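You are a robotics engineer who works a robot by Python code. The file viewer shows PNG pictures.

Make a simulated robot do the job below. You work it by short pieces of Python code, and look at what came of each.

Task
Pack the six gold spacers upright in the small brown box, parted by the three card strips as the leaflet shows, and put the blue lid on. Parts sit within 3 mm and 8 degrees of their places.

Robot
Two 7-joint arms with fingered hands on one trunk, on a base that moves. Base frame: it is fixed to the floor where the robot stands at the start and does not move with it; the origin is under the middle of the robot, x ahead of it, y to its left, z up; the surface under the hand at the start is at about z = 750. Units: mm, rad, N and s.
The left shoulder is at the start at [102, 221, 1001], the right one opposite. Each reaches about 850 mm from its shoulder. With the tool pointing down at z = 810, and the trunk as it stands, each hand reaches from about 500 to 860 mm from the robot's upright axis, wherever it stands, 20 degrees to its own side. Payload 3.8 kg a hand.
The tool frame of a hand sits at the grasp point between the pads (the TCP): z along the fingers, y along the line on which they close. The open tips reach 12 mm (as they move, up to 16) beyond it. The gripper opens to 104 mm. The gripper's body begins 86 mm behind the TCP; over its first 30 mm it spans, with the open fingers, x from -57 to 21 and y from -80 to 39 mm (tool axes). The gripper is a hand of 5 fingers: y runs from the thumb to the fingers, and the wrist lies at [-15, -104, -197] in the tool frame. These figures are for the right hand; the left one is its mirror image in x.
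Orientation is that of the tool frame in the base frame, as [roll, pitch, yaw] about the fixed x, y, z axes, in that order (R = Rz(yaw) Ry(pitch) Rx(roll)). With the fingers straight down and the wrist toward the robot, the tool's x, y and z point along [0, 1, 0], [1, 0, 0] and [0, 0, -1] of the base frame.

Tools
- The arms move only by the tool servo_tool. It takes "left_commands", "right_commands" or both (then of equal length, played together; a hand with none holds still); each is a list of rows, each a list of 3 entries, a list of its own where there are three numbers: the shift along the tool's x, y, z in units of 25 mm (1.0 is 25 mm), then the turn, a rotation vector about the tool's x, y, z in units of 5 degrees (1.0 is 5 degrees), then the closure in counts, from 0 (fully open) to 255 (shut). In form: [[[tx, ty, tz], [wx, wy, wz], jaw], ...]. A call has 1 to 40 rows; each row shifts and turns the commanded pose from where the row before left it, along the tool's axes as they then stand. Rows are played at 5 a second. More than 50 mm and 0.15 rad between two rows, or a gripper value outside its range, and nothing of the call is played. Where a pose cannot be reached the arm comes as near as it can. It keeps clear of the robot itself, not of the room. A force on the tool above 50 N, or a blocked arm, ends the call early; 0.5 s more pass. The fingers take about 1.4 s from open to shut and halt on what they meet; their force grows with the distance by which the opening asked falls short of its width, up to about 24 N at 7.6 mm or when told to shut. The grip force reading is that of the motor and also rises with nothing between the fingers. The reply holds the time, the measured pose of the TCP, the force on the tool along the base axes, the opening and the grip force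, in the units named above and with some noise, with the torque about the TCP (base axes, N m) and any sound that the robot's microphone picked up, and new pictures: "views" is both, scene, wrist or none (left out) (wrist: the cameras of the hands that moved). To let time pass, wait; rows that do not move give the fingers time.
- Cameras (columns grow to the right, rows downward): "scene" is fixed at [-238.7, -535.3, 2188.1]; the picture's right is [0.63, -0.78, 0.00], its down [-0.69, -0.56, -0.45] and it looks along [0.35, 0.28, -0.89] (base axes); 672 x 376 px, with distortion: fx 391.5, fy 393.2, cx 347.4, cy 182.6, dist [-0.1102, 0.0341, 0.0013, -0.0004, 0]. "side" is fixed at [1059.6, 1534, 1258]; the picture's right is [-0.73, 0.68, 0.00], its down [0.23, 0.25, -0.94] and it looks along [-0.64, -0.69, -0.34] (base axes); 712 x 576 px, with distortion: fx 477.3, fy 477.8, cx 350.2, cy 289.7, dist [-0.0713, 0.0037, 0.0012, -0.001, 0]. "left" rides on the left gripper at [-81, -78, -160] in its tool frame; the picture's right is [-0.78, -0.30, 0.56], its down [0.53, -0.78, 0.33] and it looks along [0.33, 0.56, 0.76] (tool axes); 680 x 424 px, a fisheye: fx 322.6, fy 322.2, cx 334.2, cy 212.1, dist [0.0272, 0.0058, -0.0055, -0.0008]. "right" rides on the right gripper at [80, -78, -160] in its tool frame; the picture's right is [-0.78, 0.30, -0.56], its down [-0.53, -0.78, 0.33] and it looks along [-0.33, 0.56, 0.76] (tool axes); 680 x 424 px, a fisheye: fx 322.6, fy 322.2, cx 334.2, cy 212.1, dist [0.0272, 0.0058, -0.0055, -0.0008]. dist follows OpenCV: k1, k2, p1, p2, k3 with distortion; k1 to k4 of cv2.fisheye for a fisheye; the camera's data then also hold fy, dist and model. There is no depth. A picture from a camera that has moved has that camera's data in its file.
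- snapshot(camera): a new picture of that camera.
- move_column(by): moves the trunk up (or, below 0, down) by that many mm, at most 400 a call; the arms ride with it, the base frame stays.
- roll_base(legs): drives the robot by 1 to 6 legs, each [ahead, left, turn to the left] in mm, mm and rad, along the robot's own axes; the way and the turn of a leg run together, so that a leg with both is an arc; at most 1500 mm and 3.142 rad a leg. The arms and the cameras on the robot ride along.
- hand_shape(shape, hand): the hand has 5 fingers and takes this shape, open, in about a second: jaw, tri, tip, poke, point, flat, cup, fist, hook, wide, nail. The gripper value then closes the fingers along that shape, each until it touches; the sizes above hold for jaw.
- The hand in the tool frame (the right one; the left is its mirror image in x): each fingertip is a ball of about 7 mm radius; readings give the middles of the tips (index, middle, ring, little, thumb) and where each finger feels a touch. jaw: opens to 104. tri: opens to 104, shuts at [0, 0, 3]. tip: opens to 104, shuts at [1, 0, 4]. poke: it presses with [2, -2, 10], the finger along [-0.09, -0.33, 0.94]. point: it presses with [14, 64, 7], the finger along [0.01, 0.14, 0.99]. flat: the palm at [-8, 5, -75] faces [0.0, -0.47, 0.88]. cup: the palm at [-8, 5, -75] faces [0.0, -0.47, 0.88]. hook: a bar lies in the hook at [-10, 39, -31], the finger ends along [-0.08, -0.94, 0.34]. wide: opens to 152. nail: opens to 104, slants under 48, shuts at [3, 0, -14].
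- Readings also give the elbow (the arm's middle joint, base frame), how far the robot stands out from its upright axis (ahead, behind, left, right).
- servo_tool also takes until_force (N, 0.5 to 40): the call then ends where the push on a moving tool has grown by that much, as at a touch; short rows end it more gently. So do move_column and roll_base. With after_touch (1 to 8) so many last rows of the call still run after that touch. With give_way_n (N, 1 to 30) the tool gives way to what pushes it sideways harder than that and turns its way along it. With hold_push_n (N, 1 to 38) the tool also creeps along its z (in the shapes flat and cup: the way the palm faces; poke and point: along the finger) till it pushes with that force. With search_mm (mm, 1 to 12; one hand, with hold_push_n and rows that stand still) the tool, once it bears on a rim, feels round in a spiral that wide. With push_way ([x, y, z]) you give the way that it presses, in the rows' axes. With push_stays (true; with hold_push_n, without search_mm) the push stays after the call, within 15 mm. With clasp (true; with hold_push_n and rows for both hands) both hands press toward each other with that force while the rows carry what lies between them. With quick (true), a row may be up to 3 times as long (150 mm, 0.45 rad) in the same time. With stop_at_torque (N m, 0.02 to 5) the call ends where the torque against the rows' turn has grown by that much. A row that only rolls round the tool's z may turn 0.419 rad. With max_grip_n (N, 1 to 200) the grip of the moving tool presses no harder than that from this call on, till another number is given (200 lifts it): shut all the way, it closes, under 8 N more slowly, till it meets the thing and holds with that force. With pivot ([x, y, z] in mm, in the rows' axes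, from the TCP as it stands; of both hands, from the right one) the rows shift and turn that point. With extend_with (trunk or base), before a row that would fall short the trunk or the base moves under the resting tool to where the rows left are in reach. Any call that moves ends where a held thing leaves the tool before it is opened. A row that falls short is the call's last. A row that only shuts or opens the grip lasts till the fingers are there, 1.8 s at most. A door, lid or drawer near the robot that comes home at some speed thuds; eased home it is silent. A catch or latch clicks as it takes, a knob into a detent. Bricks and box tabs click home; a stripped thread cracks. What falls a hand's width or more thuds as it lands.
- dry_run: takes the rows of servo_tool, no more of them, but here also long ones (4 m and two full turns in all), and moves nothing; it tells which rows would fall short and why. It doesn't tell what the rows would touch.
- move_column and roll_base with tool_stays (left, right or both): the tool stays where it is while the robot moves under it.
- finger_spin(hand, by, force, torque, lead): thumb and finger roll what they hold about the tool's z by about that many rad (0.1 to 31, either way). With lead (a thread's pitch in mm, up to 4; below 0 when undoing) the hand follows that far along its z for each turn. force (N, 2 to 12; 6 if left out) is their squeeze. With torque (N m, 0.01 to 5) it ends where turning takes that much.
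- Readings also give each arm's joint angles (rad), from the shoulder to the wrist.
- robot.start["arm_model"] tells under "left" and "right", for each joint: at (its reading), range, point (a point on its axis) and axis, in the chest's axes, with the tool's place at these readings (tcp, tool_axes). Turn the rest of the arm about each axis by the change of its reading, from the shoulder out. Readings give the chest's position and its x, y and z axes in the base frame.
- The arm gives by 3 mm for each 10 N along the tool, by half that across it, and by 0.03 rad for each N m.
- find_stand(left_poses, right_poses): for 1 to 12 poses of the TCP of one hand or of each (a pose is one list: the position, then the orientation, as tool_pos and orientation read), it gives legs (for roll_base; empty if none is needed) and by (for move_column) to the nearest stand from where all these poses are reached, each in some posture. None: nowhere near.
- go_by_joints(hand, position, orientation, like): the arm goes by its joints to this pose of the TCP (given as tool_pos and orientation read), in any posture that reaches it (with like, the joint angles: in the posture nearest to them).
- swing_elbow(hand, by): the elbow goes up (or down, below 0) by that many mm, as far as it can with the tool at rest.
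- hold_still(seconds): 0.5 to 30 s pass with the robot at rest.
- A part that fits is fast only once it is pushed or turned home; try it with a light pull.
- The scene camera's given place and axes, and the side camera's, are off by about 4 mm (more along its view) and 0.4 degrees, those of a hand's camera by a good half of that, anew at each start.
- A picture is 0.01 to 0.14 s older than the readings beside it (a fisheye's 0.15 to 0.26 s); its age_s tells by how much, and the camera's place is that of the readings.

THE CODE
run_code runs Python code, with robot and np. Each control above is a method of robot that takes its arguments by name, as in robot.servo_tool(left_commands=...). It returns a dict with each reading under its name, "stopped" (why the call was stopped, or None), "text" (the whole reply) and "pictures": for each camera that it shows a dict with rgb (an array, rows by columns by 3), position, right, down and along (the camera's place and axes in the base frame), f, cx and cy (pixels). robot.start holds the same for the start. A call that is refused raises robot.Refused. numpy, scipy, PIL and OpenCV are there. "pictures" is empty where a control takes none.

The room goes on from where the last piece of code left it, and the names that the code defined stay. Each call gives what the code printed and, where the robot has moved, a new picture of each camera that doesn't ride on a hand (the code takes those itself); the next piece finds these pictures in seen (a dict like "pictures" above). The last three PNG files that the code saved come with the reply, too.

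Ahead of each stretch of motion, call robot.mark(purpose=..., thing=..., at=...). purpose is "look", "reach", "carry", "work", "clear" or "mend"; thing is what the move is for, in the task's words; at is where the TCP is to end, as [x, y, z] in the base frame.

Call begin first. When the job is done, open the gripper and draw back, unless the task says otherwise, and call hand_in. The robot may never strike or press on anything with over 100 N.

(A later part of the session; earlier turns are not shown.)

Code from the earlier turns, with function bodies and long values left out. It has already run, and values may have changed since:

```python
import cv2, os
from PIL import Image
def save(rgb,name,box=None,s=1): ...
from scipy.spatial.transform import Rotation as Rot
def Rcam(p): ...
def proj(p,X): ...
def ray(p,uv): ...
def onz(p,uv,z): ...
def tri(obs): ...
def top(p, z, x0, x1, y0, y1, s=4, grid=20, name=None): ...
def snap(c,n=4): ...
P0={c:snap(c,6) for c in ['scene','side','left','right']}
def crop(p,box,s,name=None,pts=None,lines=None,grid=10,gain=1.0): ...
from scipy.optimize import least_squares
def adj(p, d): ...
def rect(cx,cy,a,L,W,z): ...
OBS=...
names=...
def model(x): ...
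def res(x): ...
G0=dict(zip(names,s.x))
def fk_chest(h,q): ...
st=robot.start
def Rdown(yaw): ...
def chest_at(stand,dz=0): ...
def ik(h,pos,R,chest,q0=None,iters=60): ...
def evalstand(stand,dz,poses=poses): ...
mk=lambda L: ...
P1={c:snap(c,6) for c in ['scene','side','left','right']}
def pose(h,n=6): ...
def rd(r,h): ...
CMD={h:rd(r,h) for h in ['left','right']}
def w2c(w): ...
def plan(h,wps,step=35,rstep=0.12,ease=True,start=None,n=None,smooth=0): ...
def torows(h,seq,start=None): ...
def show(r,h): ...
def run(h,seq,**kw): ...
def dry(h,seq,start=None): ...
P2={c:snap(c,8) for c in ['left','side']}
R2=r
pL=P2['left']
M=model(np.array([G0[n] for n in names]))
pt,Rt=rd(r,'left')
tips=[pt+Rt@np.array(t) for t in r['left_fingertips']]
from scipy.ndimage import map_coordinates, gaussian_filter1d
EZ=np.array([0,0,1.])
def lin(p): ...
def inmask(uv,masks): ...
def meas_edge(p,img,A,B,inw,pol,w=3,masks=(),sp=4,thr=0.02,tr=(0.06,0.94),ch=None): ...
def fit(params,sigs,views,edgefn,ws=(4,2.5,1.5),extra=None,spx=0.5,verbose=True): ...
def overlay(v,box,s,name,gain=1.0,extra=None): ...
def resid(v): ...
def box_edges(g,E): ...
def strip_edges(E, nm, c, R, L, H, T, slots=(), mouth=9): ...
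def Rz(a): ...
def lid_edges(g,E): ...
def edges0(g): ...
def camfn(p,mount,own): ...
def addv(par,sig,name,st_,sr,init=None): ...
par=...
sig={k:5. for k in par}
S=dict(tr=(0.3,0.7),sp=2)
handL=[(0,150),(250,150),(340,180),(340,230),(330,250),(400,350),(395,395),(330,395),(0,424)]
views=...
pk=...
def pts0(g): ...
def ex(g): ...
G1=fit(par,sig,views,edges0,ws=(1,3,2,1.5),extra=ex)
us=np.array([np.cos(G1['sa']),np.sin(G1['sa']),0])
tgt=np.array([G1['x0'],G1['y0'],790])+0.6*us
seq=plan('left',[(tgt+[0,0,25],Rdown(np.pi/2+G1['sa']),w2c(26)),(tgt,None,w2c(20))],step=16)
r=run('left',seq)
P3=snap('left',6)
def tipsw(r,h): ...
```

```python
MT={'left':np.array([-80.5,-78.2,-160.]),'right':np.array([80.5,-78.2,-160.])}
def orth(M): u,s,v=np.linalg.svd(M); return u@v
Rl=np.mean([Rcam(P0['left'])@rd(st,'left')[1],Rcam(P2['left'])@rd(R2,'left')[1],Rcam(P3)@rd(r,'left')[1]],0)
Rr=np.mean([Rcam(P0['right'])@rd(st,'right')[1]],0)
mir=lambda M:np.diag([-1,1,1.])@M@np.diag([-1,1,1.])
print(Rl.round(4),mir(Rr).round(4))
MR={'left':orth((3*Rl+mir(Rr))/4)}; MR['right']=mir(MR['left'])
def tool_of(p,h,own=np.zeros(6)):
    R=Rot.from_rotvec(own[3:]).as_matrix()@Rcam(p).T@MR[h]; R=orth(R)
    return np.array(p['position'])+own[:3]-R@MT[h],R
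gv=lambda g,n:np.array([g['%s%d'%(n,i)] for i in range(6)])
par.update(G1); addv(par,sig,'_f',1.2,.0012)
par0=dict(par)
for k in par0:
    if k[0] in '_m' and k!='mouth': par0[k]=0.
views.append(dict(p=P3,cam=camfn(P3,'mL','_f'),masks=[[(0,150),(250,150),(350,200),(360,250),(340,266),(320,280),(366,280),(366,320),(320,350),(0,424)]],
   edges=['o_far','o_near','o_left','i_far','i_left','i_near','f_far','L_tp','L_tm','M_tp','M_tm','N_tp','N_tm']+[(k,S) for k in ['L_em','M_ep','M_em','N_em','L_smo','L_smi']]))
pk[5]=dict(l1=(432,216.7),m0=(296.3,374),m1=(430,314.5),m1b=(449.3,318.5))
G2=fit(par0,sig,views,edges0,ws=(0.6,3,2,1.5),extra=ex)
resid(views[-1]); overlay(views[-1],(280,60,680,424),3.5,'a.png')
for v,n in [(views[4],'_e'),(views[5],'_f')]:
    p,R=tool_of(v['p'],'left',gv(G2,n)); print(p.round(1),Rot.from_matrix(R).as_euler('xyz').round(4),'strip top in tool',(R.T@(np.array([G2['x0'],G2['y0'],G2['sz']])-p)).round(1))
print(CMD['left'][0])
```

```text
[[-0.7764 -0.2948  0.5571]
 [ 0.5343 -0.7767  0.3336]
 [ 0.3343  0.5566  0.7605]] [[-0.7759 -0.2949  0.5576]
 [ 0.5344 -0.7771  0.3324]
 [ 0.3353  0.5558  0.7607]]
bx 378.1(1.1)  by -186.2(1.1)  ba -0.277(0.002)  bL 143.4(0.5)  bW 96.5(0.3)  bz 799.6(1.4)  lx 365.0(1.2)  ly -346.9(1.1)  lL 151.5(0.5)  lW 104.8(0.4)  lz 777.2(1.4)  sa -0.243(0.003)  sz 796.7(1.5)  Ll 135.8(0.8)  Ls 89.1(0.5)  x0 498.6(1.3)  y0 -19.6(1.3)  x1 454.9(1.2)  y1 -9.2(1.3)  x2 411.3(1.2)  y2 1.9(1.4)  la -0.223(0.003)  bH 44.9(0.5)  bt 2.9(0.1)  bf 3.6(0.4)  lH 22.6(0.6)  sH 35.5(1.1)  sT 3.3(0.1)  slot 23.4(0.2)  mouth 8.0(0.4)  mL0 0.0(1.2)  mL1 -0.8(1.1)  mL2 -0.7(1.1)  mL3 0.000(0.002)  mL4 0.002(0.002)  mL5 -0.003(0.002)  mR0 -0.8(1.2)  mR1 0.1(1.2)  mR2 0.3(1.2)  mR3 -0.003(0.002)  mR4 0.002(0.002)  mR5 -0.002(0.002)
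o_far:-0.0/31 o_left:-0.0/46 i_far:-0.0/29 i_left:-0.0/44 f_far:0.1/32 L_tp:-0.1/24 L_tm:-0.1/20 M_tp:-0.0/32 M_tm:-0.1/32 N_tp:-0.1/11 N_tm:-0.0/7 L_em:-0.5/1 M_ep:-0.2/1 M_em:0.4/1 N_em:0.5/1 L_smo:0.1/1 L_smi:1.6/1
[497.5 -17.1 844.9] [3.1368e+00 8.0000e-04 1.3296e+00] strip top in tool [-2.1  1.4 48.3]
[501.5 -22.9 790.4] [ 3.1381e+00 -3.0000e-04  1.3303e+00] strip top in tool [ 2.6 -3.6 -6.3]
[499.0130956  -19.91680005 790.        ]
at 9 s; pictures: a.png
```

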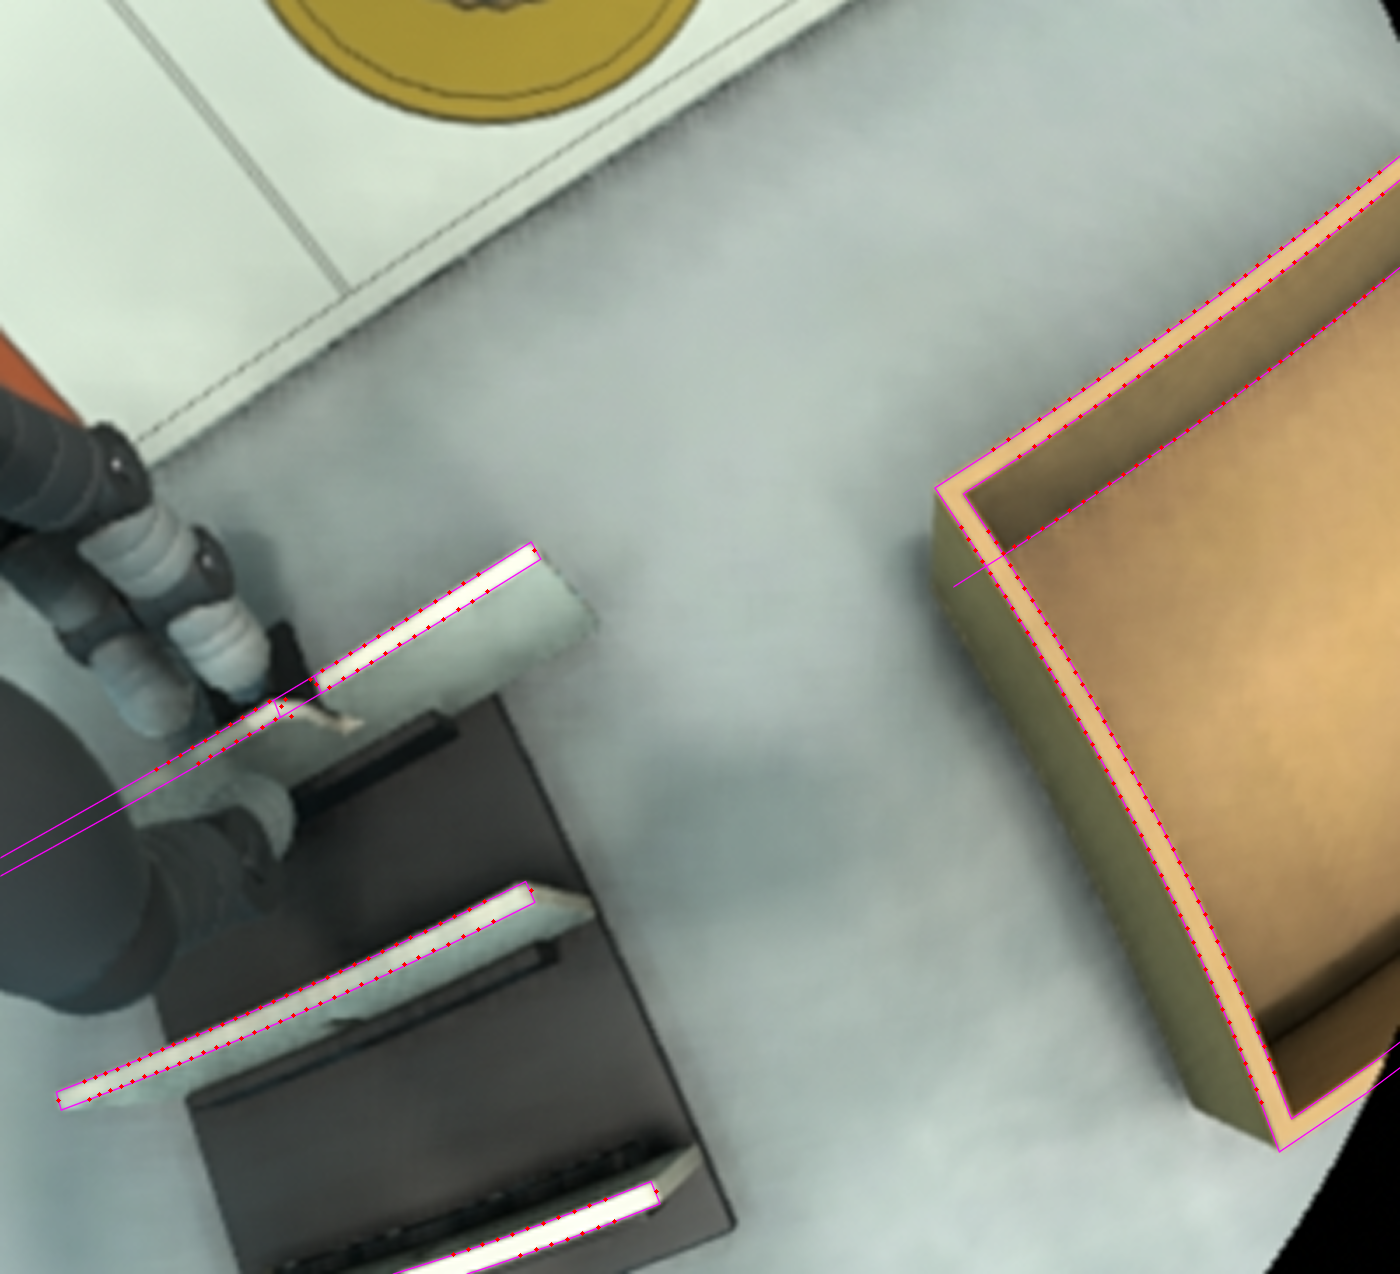

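```python
p,R=CMD['left']
p2=p+R@np.array([1.5,-2.8,0])
seq=[(p2,R,w2c(18)),(p2,R,w2c(10)),(p2,R,255)]
r=run('left',seq,max_grip_n=10)
print(r['text'])
P4=snap('left',6)
crop(P4,(250,150,520,400),5,'a.png')
```

```text
left t 11.5 stopped None pos [497.3 -20.6 791. ] ori [3.138, 0.0, 1.33] err [ 0.6 -2.8  1. ] F [1.2, -0.1, -0.3] T [-0.01, -0.04, 0.01] w 1.2 gf 9.6
  tips [[-8.4, 6.8, 2.8], [8.5, 6.7, 4.4], [25.7, -6.3, -63.8], [36.6, -7.5, -69.1], [0.3, -7.8, 2.9]] q [1.585, 1.138, -1.218, 1.752, 1.211, -1.045, 0.405] elbow [109.2, 176.8, 961.0] {'left_mean force': [0.59, -0.25, 0.19], 'left_touch': [[-9.2, 2.3, 3.6], [9.0, 2.1, 4.6], None, None, [0.0, -2.2, 1.4]], 'right_mean force': [0.2, -0.05, 0.05]}
t: 11.5
left_tool_pos: [497.3, -20.6, 791.0]
left_orientation: [3.138, 0.0, 1.33]
left_ft_force: [1.2, -0.1, -0.3]
left_mean force: [0.59, -0.25, 0.19]
left_ft_torque: [-0.01, -0.04, 0.01]
left_gripper_width: 1.2
left_grip_force: 9.6
left_shape: tri
left_fingertips: [[-8.4, 6.8, 2.8], [8.5, 6.7, 4.4], [25.7, -6.3, -63.8], [36.6, -7.5, -69.1], [0.3, -7.8, 2.9]]
left_touch: [[-9.2, 2.3, 3.6], [9.0, 2.1, 4.6], -, -, [0.0, -2.2, 1.4]]
left_joint angles: [1.585, 1.138, -1.218, 1.752, 1.211, -1.045, 0.405]
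left_elbow: [109.2, 176.8, 961.0]
right_tool_pos: [203.9, -796.2, 1020.5]
right_orientation: [-3.141, 0.0, 1.57]
right_ft_force: [0.3, -0.2, -0.1]
right_mean force: [0.2, -0.05, 0.05]
right_ft_torque: [-0.01, 0.01, -0.01]
right_gripper_width: 103.6
right_grip_force: 0.0
right_shape: jaw
right_fingertips: [[5.3, 57.9, 2.8], [-11.2, 59.3, 4.4], [-28.5, 58.5, 0.0], [-43.4, 56.8, -18.8], [0.8, -58.9, 2.6]]
right_joint angles: [0.002, 1.211, 1.405, 1.993, 1.545, -2.012, 0.075]
right_elbow: [-54.2, -803.2, 927.6]
left joints allow a turn about the tool's z of: [1.92, -2.793]
trunk travel left (down, up): [-100.0, 356.0]
robot x, y, heading: [-137.6, -296.2, -0.004]
stands out: [685.0, 362.0, 546.0, 560.0]
chest position: [-71.8, -297.7, 1012.4]
chest axes: [[0.9451, -0.0022, -0.3267], [0.0024, 1.0, 0.0001], [0.3267, -0.0008, 0.9451]]
at 12 s; pictures: scene, side, a.png
```

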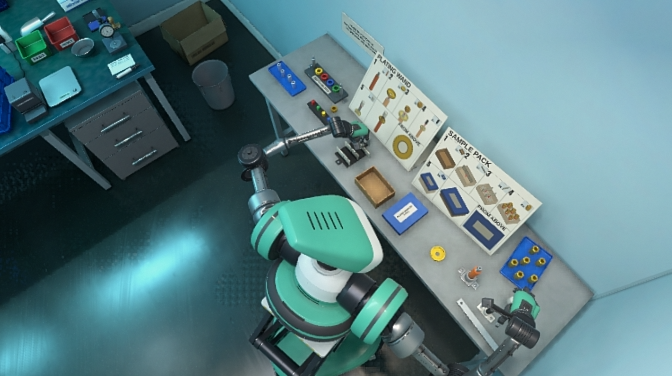

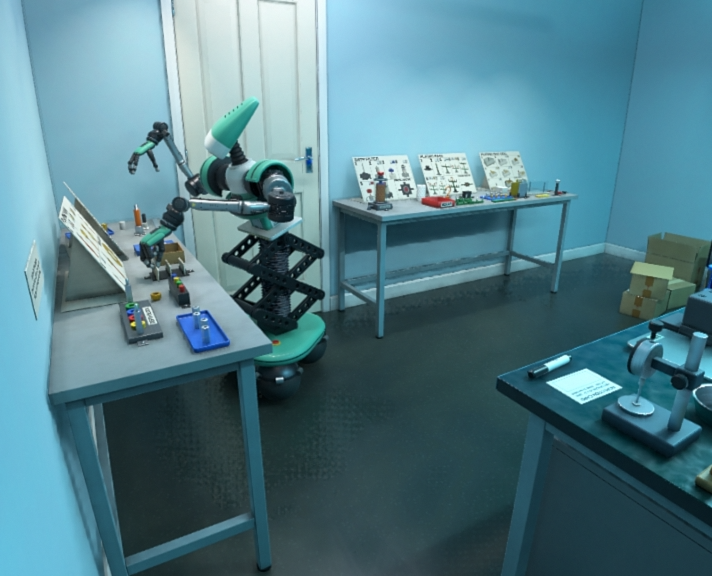

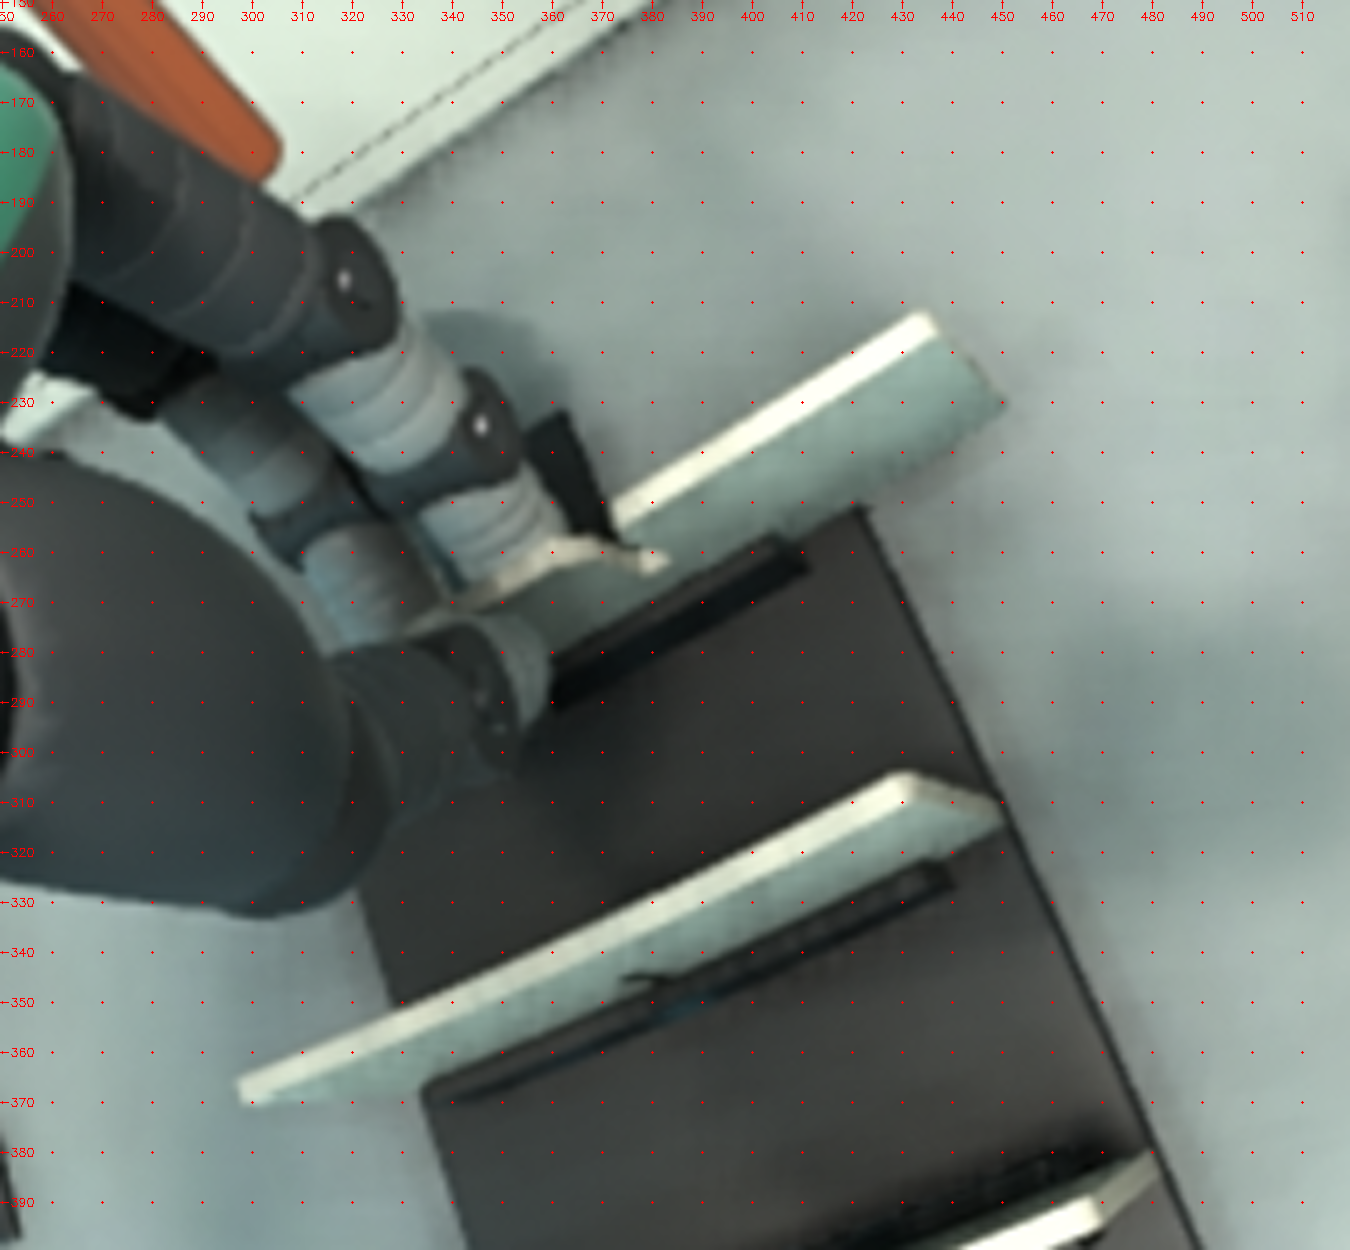

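```python
CMD['left']=(CMD['left'][0]+np.array([1.0,-2.2,0.4]),CMD['left'][1])
ub=np.array([np.cos(G2['ba']),np.sin(G2['ba']),0]); vb=np.array([-ub[1],ub[0],0]); cb=np.array([G2['bx'],G2['by'],0])
robot.mark(purpose='carry',thing='long card strip',at=[378,-186,788])
p,R=CMD['left']
s1=plan('left',[(p+[0,0,20],None,None)],n=3,ease=False)
s2=plan('left',[(p+[0,0,62],None,None),(cb+[0,0,855]+0.5*ub,Rdown(np.pi/2+G2['ba']),None),(cb+[0,0,838]+0.5*ub,None,None)],step=28,smooth=0.8,start=s1[-1][:2])
seq=s1+s2
print(np.array([s[0] for s in seq]).round())
r=run('left',seq)
R5=r
P5=snap('left',8); P5s=snap('side',8)
crop(P5,(200,120,560,424),4,'a.png'); crop(P5s,(135,215,205,285),14,'b.png')
```

```text
[[ 498.  -20.  797.]
 [ 498.  -20.  804.]
 [ 498.  -20.  810.]
 [ 498.  -20.  819.]
 [ 497.  -21.  838.]
 [ 490.  -31.  851.]
 [ 475.  -51.  853.]
 [ 460.  -72.  853.]
 [ 445.  -93.  854.]
 [ 430. -114.  854.]
 [ 415. -135.  854.]
 [ 400. -156.  855.]
 [ 386. -176.  853.]
 [ 379. -186.  847.]
 [ 379. -186.  838.]]
left t 14.9 stopped None pos [ 377.6 -188.6  839.3] ori [3.141, -0.003, 1.297] err [-0.9 -2.2  1.3] F [0.2, -0.4, 0.2] T [-0.01, -0.06, -0.02] w 1.2 gf 9.7
  tips [[-8.4, 6.8, 2.8], [8.5, 6.7, 4.4], [25.2, -4.7, -64.8], [36.8, -6.0, -70.6], [-0.6, -5.9, 1.6]] q [1.7, 0.977, -1.239, 2.241, 1.051, -1.398, 0.969] elbow [152.1, 148.2, 974.0] {'left_touch': [[-9.2, 1.6, 3.2], [8.7, 1.9, 3.9], None, None, [-0.4, -1.2, 1.4]]}
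at 15 s; pictures: scene, side, a.png, b.png
```

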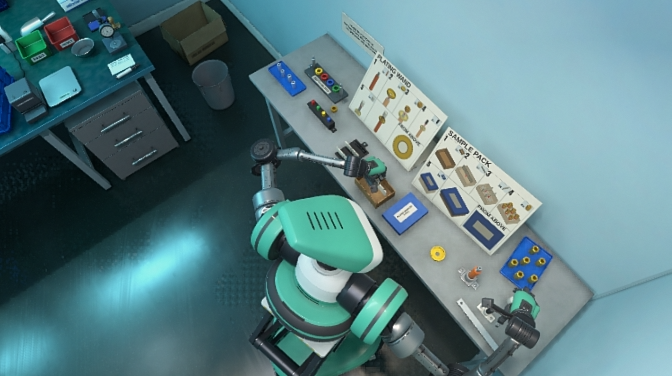

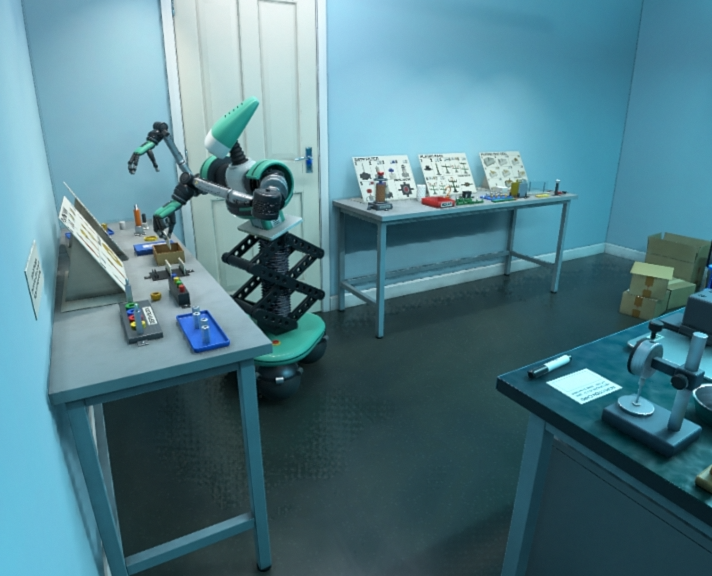

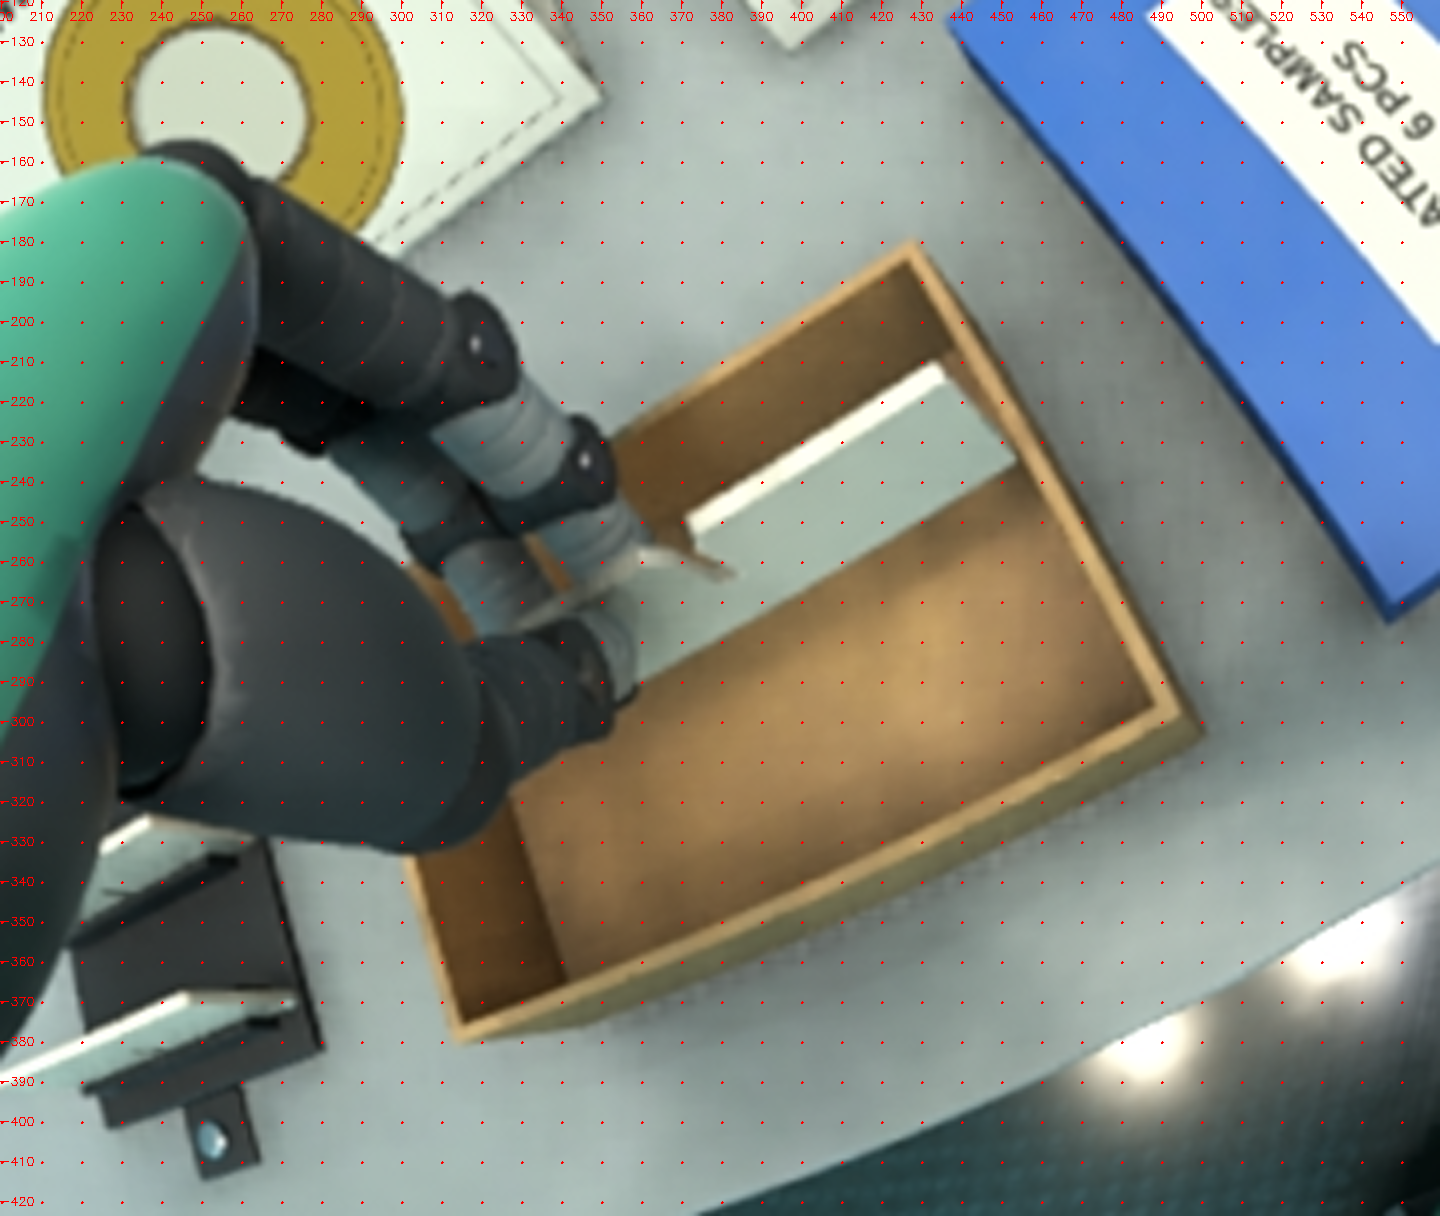

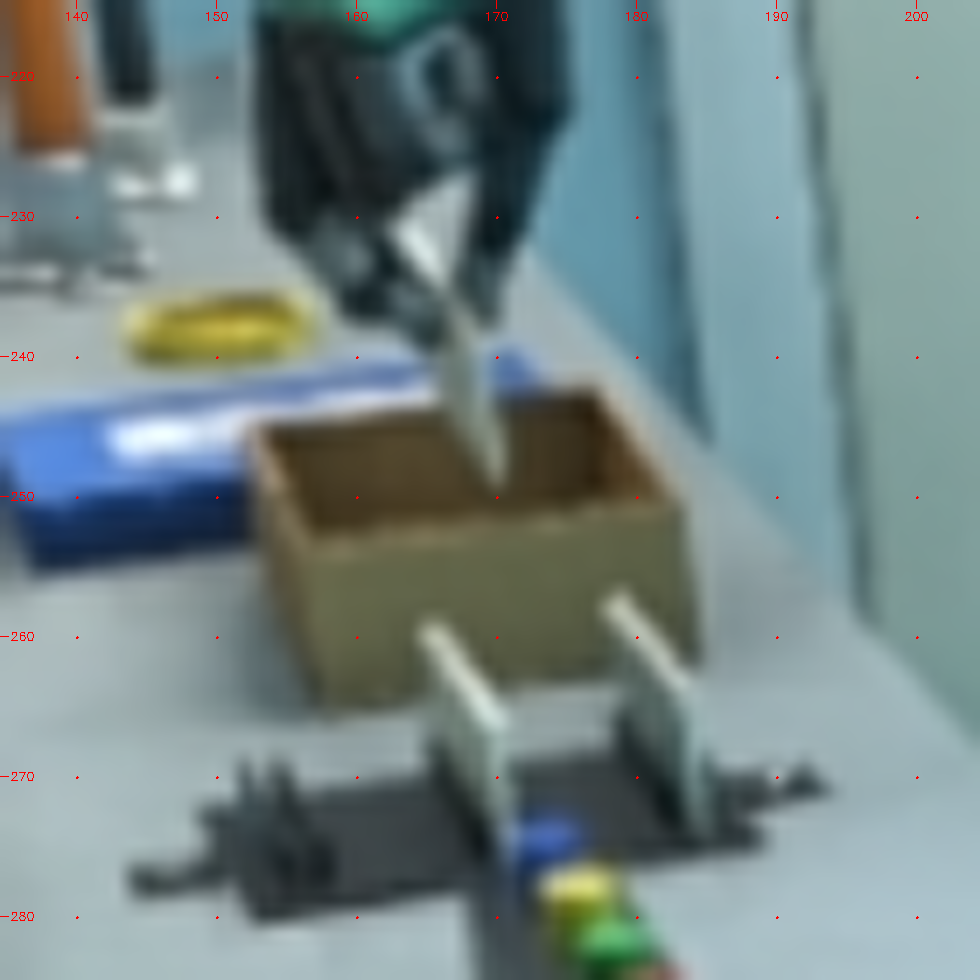

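```python
handC=[(0,150),(250,150),(332,192),(357,230),(366,258),(361,295),(352,308),(320,337),(230,325),(200,400),(0,424)]
def held_pose(g,view,own,h,pre,base):
    p,R=tool_of(view,h,gv(g,own))
    c=p+R@np.array([g[pre+'x'],g[pre+'y'],g[pre+'z']])
    Rs=R@Rot.from_rotvec([g[pre+'rx'],g[pre+'ry'],g[pre+'rz']]).as_matrix()@base
    return c,Rs
BASE=np.array([[0,1,0],[1,0,0],[0,0,-1.]]).T  # columns: normal=tool y, length=tool x, up=-tool z
def edges1(g):
    E=edges0(g)
    c,Rs=held_pose(g,P5,'_h','left','h',BASE); strip_edges(E,'H',c,Rs,g['Ll'],g['sH'],g['sT'],g['slot'],g['mouth'])
    return E
par0.update({k:v for k,v in G2.items() if not(k[0] in '_m' and k!='mouth')})
addv(par0,sig,'_g',1.2,.0012); addv(par0,sig,'_h',1.2,.0012)
par0.update(hx=1.5,hy=0.,hz=-6.,hrx=0.,hry=0.,hrz=0.); sig.update(hx=3,hy=3,hz=3,hrx=.1,hry=.008,hrz=.03)
views=views[:6]; pk={k:v for k,v in pk.items() if k<6}
views.append(dict(p=P4,cam=camfn(P4,'mL','_g'),masks=[handC],edges=['o_far','o_left','i_far','i_left','f_far','M_tp','M_tm','N_tp','N_tm']+[(k,S) for k in ['M_ep','M_em','N_em']]))
views.append(dict(p=P5,cam=camfn(P5,'mL','_h'),masks=[handC],edges=['o_far','o_right','o_near','o_left','i_far','i_right','i_near','i_left','b_near',('f_left',dict(tr=(0.2,0.45))),'lo_left','lb_left','lo_near','N_tp','N_tm',
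   ('H_tp',dict(tr=(0.02,0.27))),('H_tm',dict(tr=(0.02,0.27))),('H_bm',dict(tr=(0.02,0.5),pol=1,ch=(-.3,.3,.7))),('H_vmm',dict(tr=(0.1,0.9),pol=1,sp=2.5,ch=(-.3,.3,.7)))]+[(k,S) for k in ['H_em','H_smo','N_em']]))
pk[7]=dict(B=(428,178.8),C=(495.3,298.3),D=(313.5,380.5),Cb=(501,303))
def ex1(g):
    r=ex(g)
    # strip top in the tool at the grasp
    p,R=tool_of(P4,'left',gv(g,'_g')); t=R.T@(np.array([g['x0'],g['y0'],g['sz']])-p)
    r+=[(t[0]-g['hx'])/0.5,(t[2]-g['hz'])/0.5]
    # touch: plane at the fingertips
    r+=[(g['hy']-g['hrx']*(3-g['hz'])-0.2)/0.8]
    q=views[7]['cam'](g); c,Rs=held_pose(g,P5,'_h','left','h',BASE); n,l,up=Rs.T
    r+=list((proj(q,c-l*g['Ll']/2-n*g['sT']/2)-(435.5,214.6))/0.7)+list((proj(q,c-l*g['Ll']/2-n*g['sT']/2-up*g['sH'])-(453.5,234))/0.7)
    return r
G3=fit(par0,sig,views,edges1,ws=(0.6,3,2,1.5),extra=ex1)
resid(views[-1]); overlay(views[-1],(290,160,520,400),6,'a.png')
def rel(g,c,Rs,L):
    a=g['ba']; Rb=Rz(a); o=np.array([g['bx'],g['by'],g['bz']]); n,l,up=Rs.T
    for nm,X in [('top+',c+l*L/2),('top-',c-l*L/2),('bot+',c+l*L/2-up*g['sH']),('bot-',c-l*L/2-up*g['sH'])]: print(nm,(Rb.T@(X-o)).round(2))
    print('up in box',(Rb.T@up).round(4),'len',(Rb.T@l).round(4))
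c,Rs=held_pose(G3,P5,'_h','left','h',BASE); rel(G3,c,Rs,G3['Ll'])
print(tool_of(P5,'left',gv(G3,'_h'))[0],tool_of(P4,'left',gv(G3,'_g'))[0],CMD['left'][0])
```

```text
bx 380.2(0.8)  by -186.4(1.0)  ba -0.277(0.002)  bL 143.5(0.4)  bW 96.6(0.3)  bz 798.9(1.2)  lx 366.8(0.9)  ly -347.1(1.1)  lL 152.0(0.4)  lW 105.0(0.3)  lz 776.4(1.3)  sa -0.242(0.002)  sz 796.3(1.3)  Ll 136.2(0.7)  Ls 89.2(0.4)  x0 500.6(0.9)  y0 -19.6(1.2)  x1 456.9(0.8)  y1 -9.3(1.2)  x2 413.4(0.9)  y2 1.7(1.2)  la -0.223(0.003)  bH 44.9(0.4)  bt 2.9(0.1)  bf 3.8(0.4)  lH 22.5(0.6)  sH 36.0(1.1)  sT 3.3(0.1)  slot 23.4(0.2)  mouth 7.9(0.4)  mL0 -0.6(1.0)  mL1 -1.9(0.9)  mL2 0.1(1.0)  mL3 0.001(0.002)  mL4 0.001(0.002)  mL5 -0.004(0.002)  mR0 -0.5(1.2)  mR1 -0.3(1.2)  mR2 1.0(1.2)  mR3 -0.002(0.002)  mR4 0.003(0.002)  mR5 -0.001(0.002)  hx 0.6(1.1)  hy -0.5(0.7)  hz -6.3(1.2)  hrx 0.028(0.014)  hry -0.007(0.006)  hrz -0.003(0.007)
o_far:0.0/17 o_right:0.1/30 o_near:0.0/43 o_left:0.1/4 i_far:0.1/16 i_right:-0.0/28 i_near:0.0/42 i_left:0.0/8 b_near:0.1/38 f_left:0.0/5 lo_left:0.1/40 lb_left:-0.0/38 lo_near:0.1/31 N_tp:0.2/10 N_tm:0.0/10 H_tp:0.1/12 H_tm:0.1/12 H_bm:0.1/22 H_vmm:0.3/8 H_em:-0.1/1 H_smo:0.5/1 N_em:0.8/1
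top+ [-1.85 67.64 47.52]
top- [ -0.91 -68.53  47.97]
bot+ [-2.85 67.51 11.56]
bot- [ -1.91 -68.65  12.01]
up in box [0.0277 0.0035 0.9996] len [-0.007   1.     -0.0033]
[ 379.07771634 -187.19391482  840.33221406] [499.01473197 -19.89429503 789.9294206 ] [ 378.53319727 -186.36262173  838.        ]
at 15 s; pictures: a.png
```

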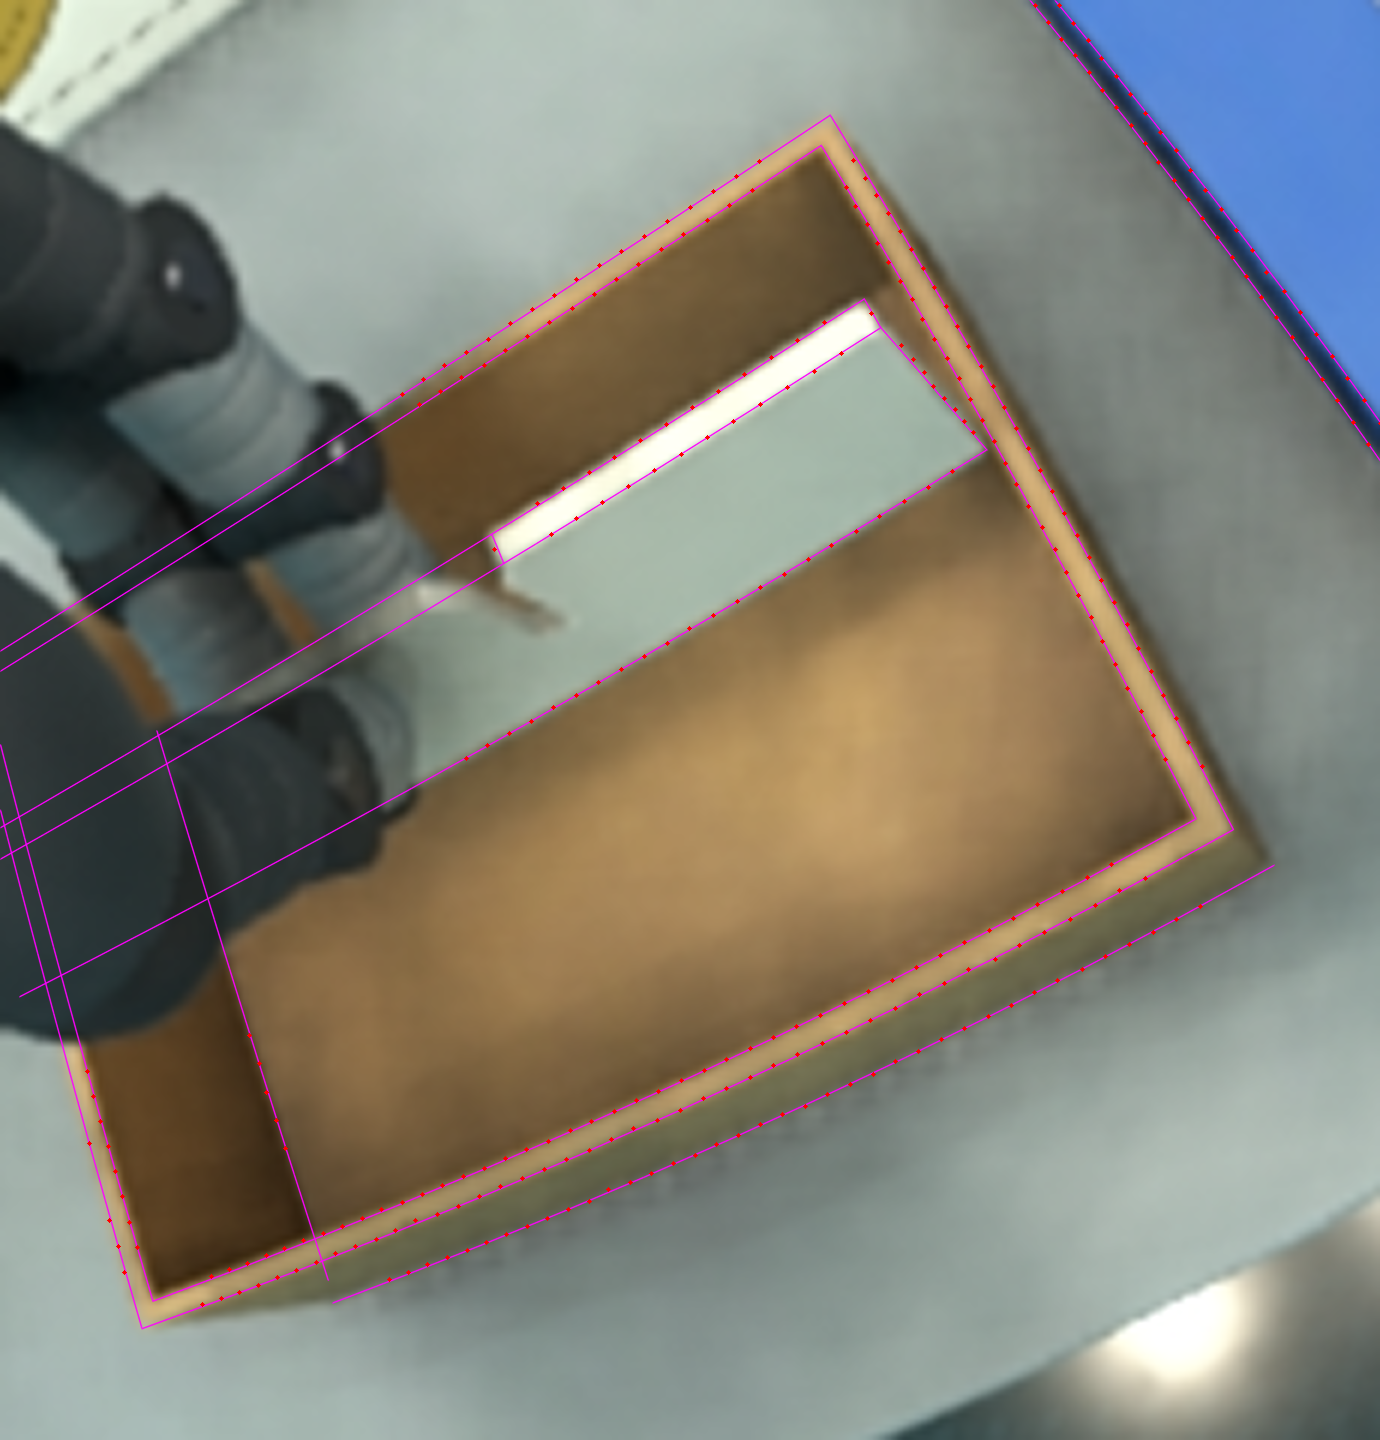

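```python
def boxframe(g): return np.array([g['bx'],g['by'],g['bz']]),Rz(g['ba'])
def goal_for(h,ptool,Rtool,c,Rs,cgoal,Rgoal):
    """commanded pose that brings the held thing from (c,Rs) to (cgoal,Rgoal)"""
    dR=Rgoal@Rs.T
    pnew=cgoal+dR@(ptool-c)
    return CMD[h][0]+(pnew-ptool), dR@CMD[h][1]
o,Rb=boxframe(G3)
pt,Rt=tool_of(P5,'left',gv(G3,'_h'))
pg,Rg=goal_for('left',pt,Rt,c,Rs,o+[0,0,G3['sH']+2.5],Rb)
print(pg,Rot.from_matrix(Rg).as_euler('xyz'))
seq=plan('left',[(pg,Rg,None)],n=3,ease=False)+[(pg,Rg,255)]*2
r=run('left',seq,until_force=3)
P6=snap('left',8)
def edgesH(P,h,L,slot):
    def f(g):
        E=edges0(g); c,Rs=held_pose(g,P,'_v',h,'h',BASE); strip_edges(E,'H',c,Rs,g[L],g['sH'],g['sT'],slot,g['mouth']); return E
    return f
def quick(P,g0,edges,ef,mount='mL',masks=(),free={},ws=(4,2.5,1.5),extra=None,st_=1.5):
    par=dict(g0); sg={}; addv(par,sg,'_v',st_,.0015); sg.update(free)
    v=dict(p=P,cam=camfn(P,mount,'_v'),masks=list(masks),edges=edges)
    g=fit(par,sg,[v],ef,ws=ws,extra=extra); resid(v); return g,v
EH=views[7]['edges']
g6,v6=quick(P6,G3,EH,edgesH(P6,'left','Ll',G3['slot']),masks=[handC],free=dict(hx=.2,hy=.2,hz=.1,hrx=.01,hry=.002,hrz=.003))
c,Rs=held_pose(g6,P6,'_v','left','h',BASE); rel(g6,c,Rs,g6['Ll']); print(tool_of(P6,'left',gv(g6,'_v'))[0],CMD['left'][0])
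overlay(v6,(290,160,520,400),6,'a.png'); crop(P6,(400,170,490,260),12,'b.png')
```

```text
[ 380.15325496 -186.34172624  828.74093096] [ 3.11385017 -0.00349364  1.28741115]
left t 16.3 stopped None pos [ 379.6 -187.7  828.7] ori [3.114, -0.002, 1.292] err [-0.6 -1.4 -0. ] F [1.0, -0.1, -0.2] T [0.01, 0.04, 0.0] w 1.1 gf 9.9
  tips [[-8.4, 6.8, 2.8], [8.5, 6.7, 4.4], [25.2, -4.7, -64.8], [36.8, -6.0, -70.6], [-0.6, -5.9, 1.6]] q [1.677, 0.998, -1.272, 2.255, 0.995, -1.34, 0.977] elbow [144.7, 154.4, 971.9] {'left_mean force': [-0.15, -0.2, 0.02], 'left_touch': [[-8.9, 2.4, 4.0], [9.6, 2.7, 3.8], None, None, [-0.1, -1.4, 3.1]], 'right_mean force': [0.02, 0.15, 0.31]}
hx 0.6(0.1)  hy -0.5(0.1)  hz -6.3(0.1)  hrx 0.032(0.005)  hry -0.007(0.002)  hrz -0.003(0.002)
o_far:0.1/17 o_right:0.1/31 o_near:0.0/46 o_left:0.1/2 i_far:0.0/16 i_right:0.0/29 i_near:0.0/44 i_left:-0.0/10 b_near:0.2/40 f_left:-0.1/6 lo_left:0.1/41 lb_left:-0.1/39 lo_near:0.0/33 N_tp:0.2/6 N_tm:0.1/8 H_tp:0.2/12 H_tm:0.1/12 H_bm:0.1/22 H_vmm:0.1/8 H_em:-0.1/1 H_smo:0.7/1 N_em:0.8/1
top+ [ 1.02 68.73 35.27]
top- [  0.86 -67.44  36.09]
bot+ [ 0.83 68.51 -0.7 ]
bot- [  0.67 -67.66   0.12]
up in box [0.0053 0.006  1.    ] len [ 0.0012  1.     -0.006 ]
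[ 381.76522045 -186.81801369  828.2752447 ] [ 380.15325496 -186.34172624  828.74093096]
at 16 s; pictures: scene, side, a.png, b.png
```

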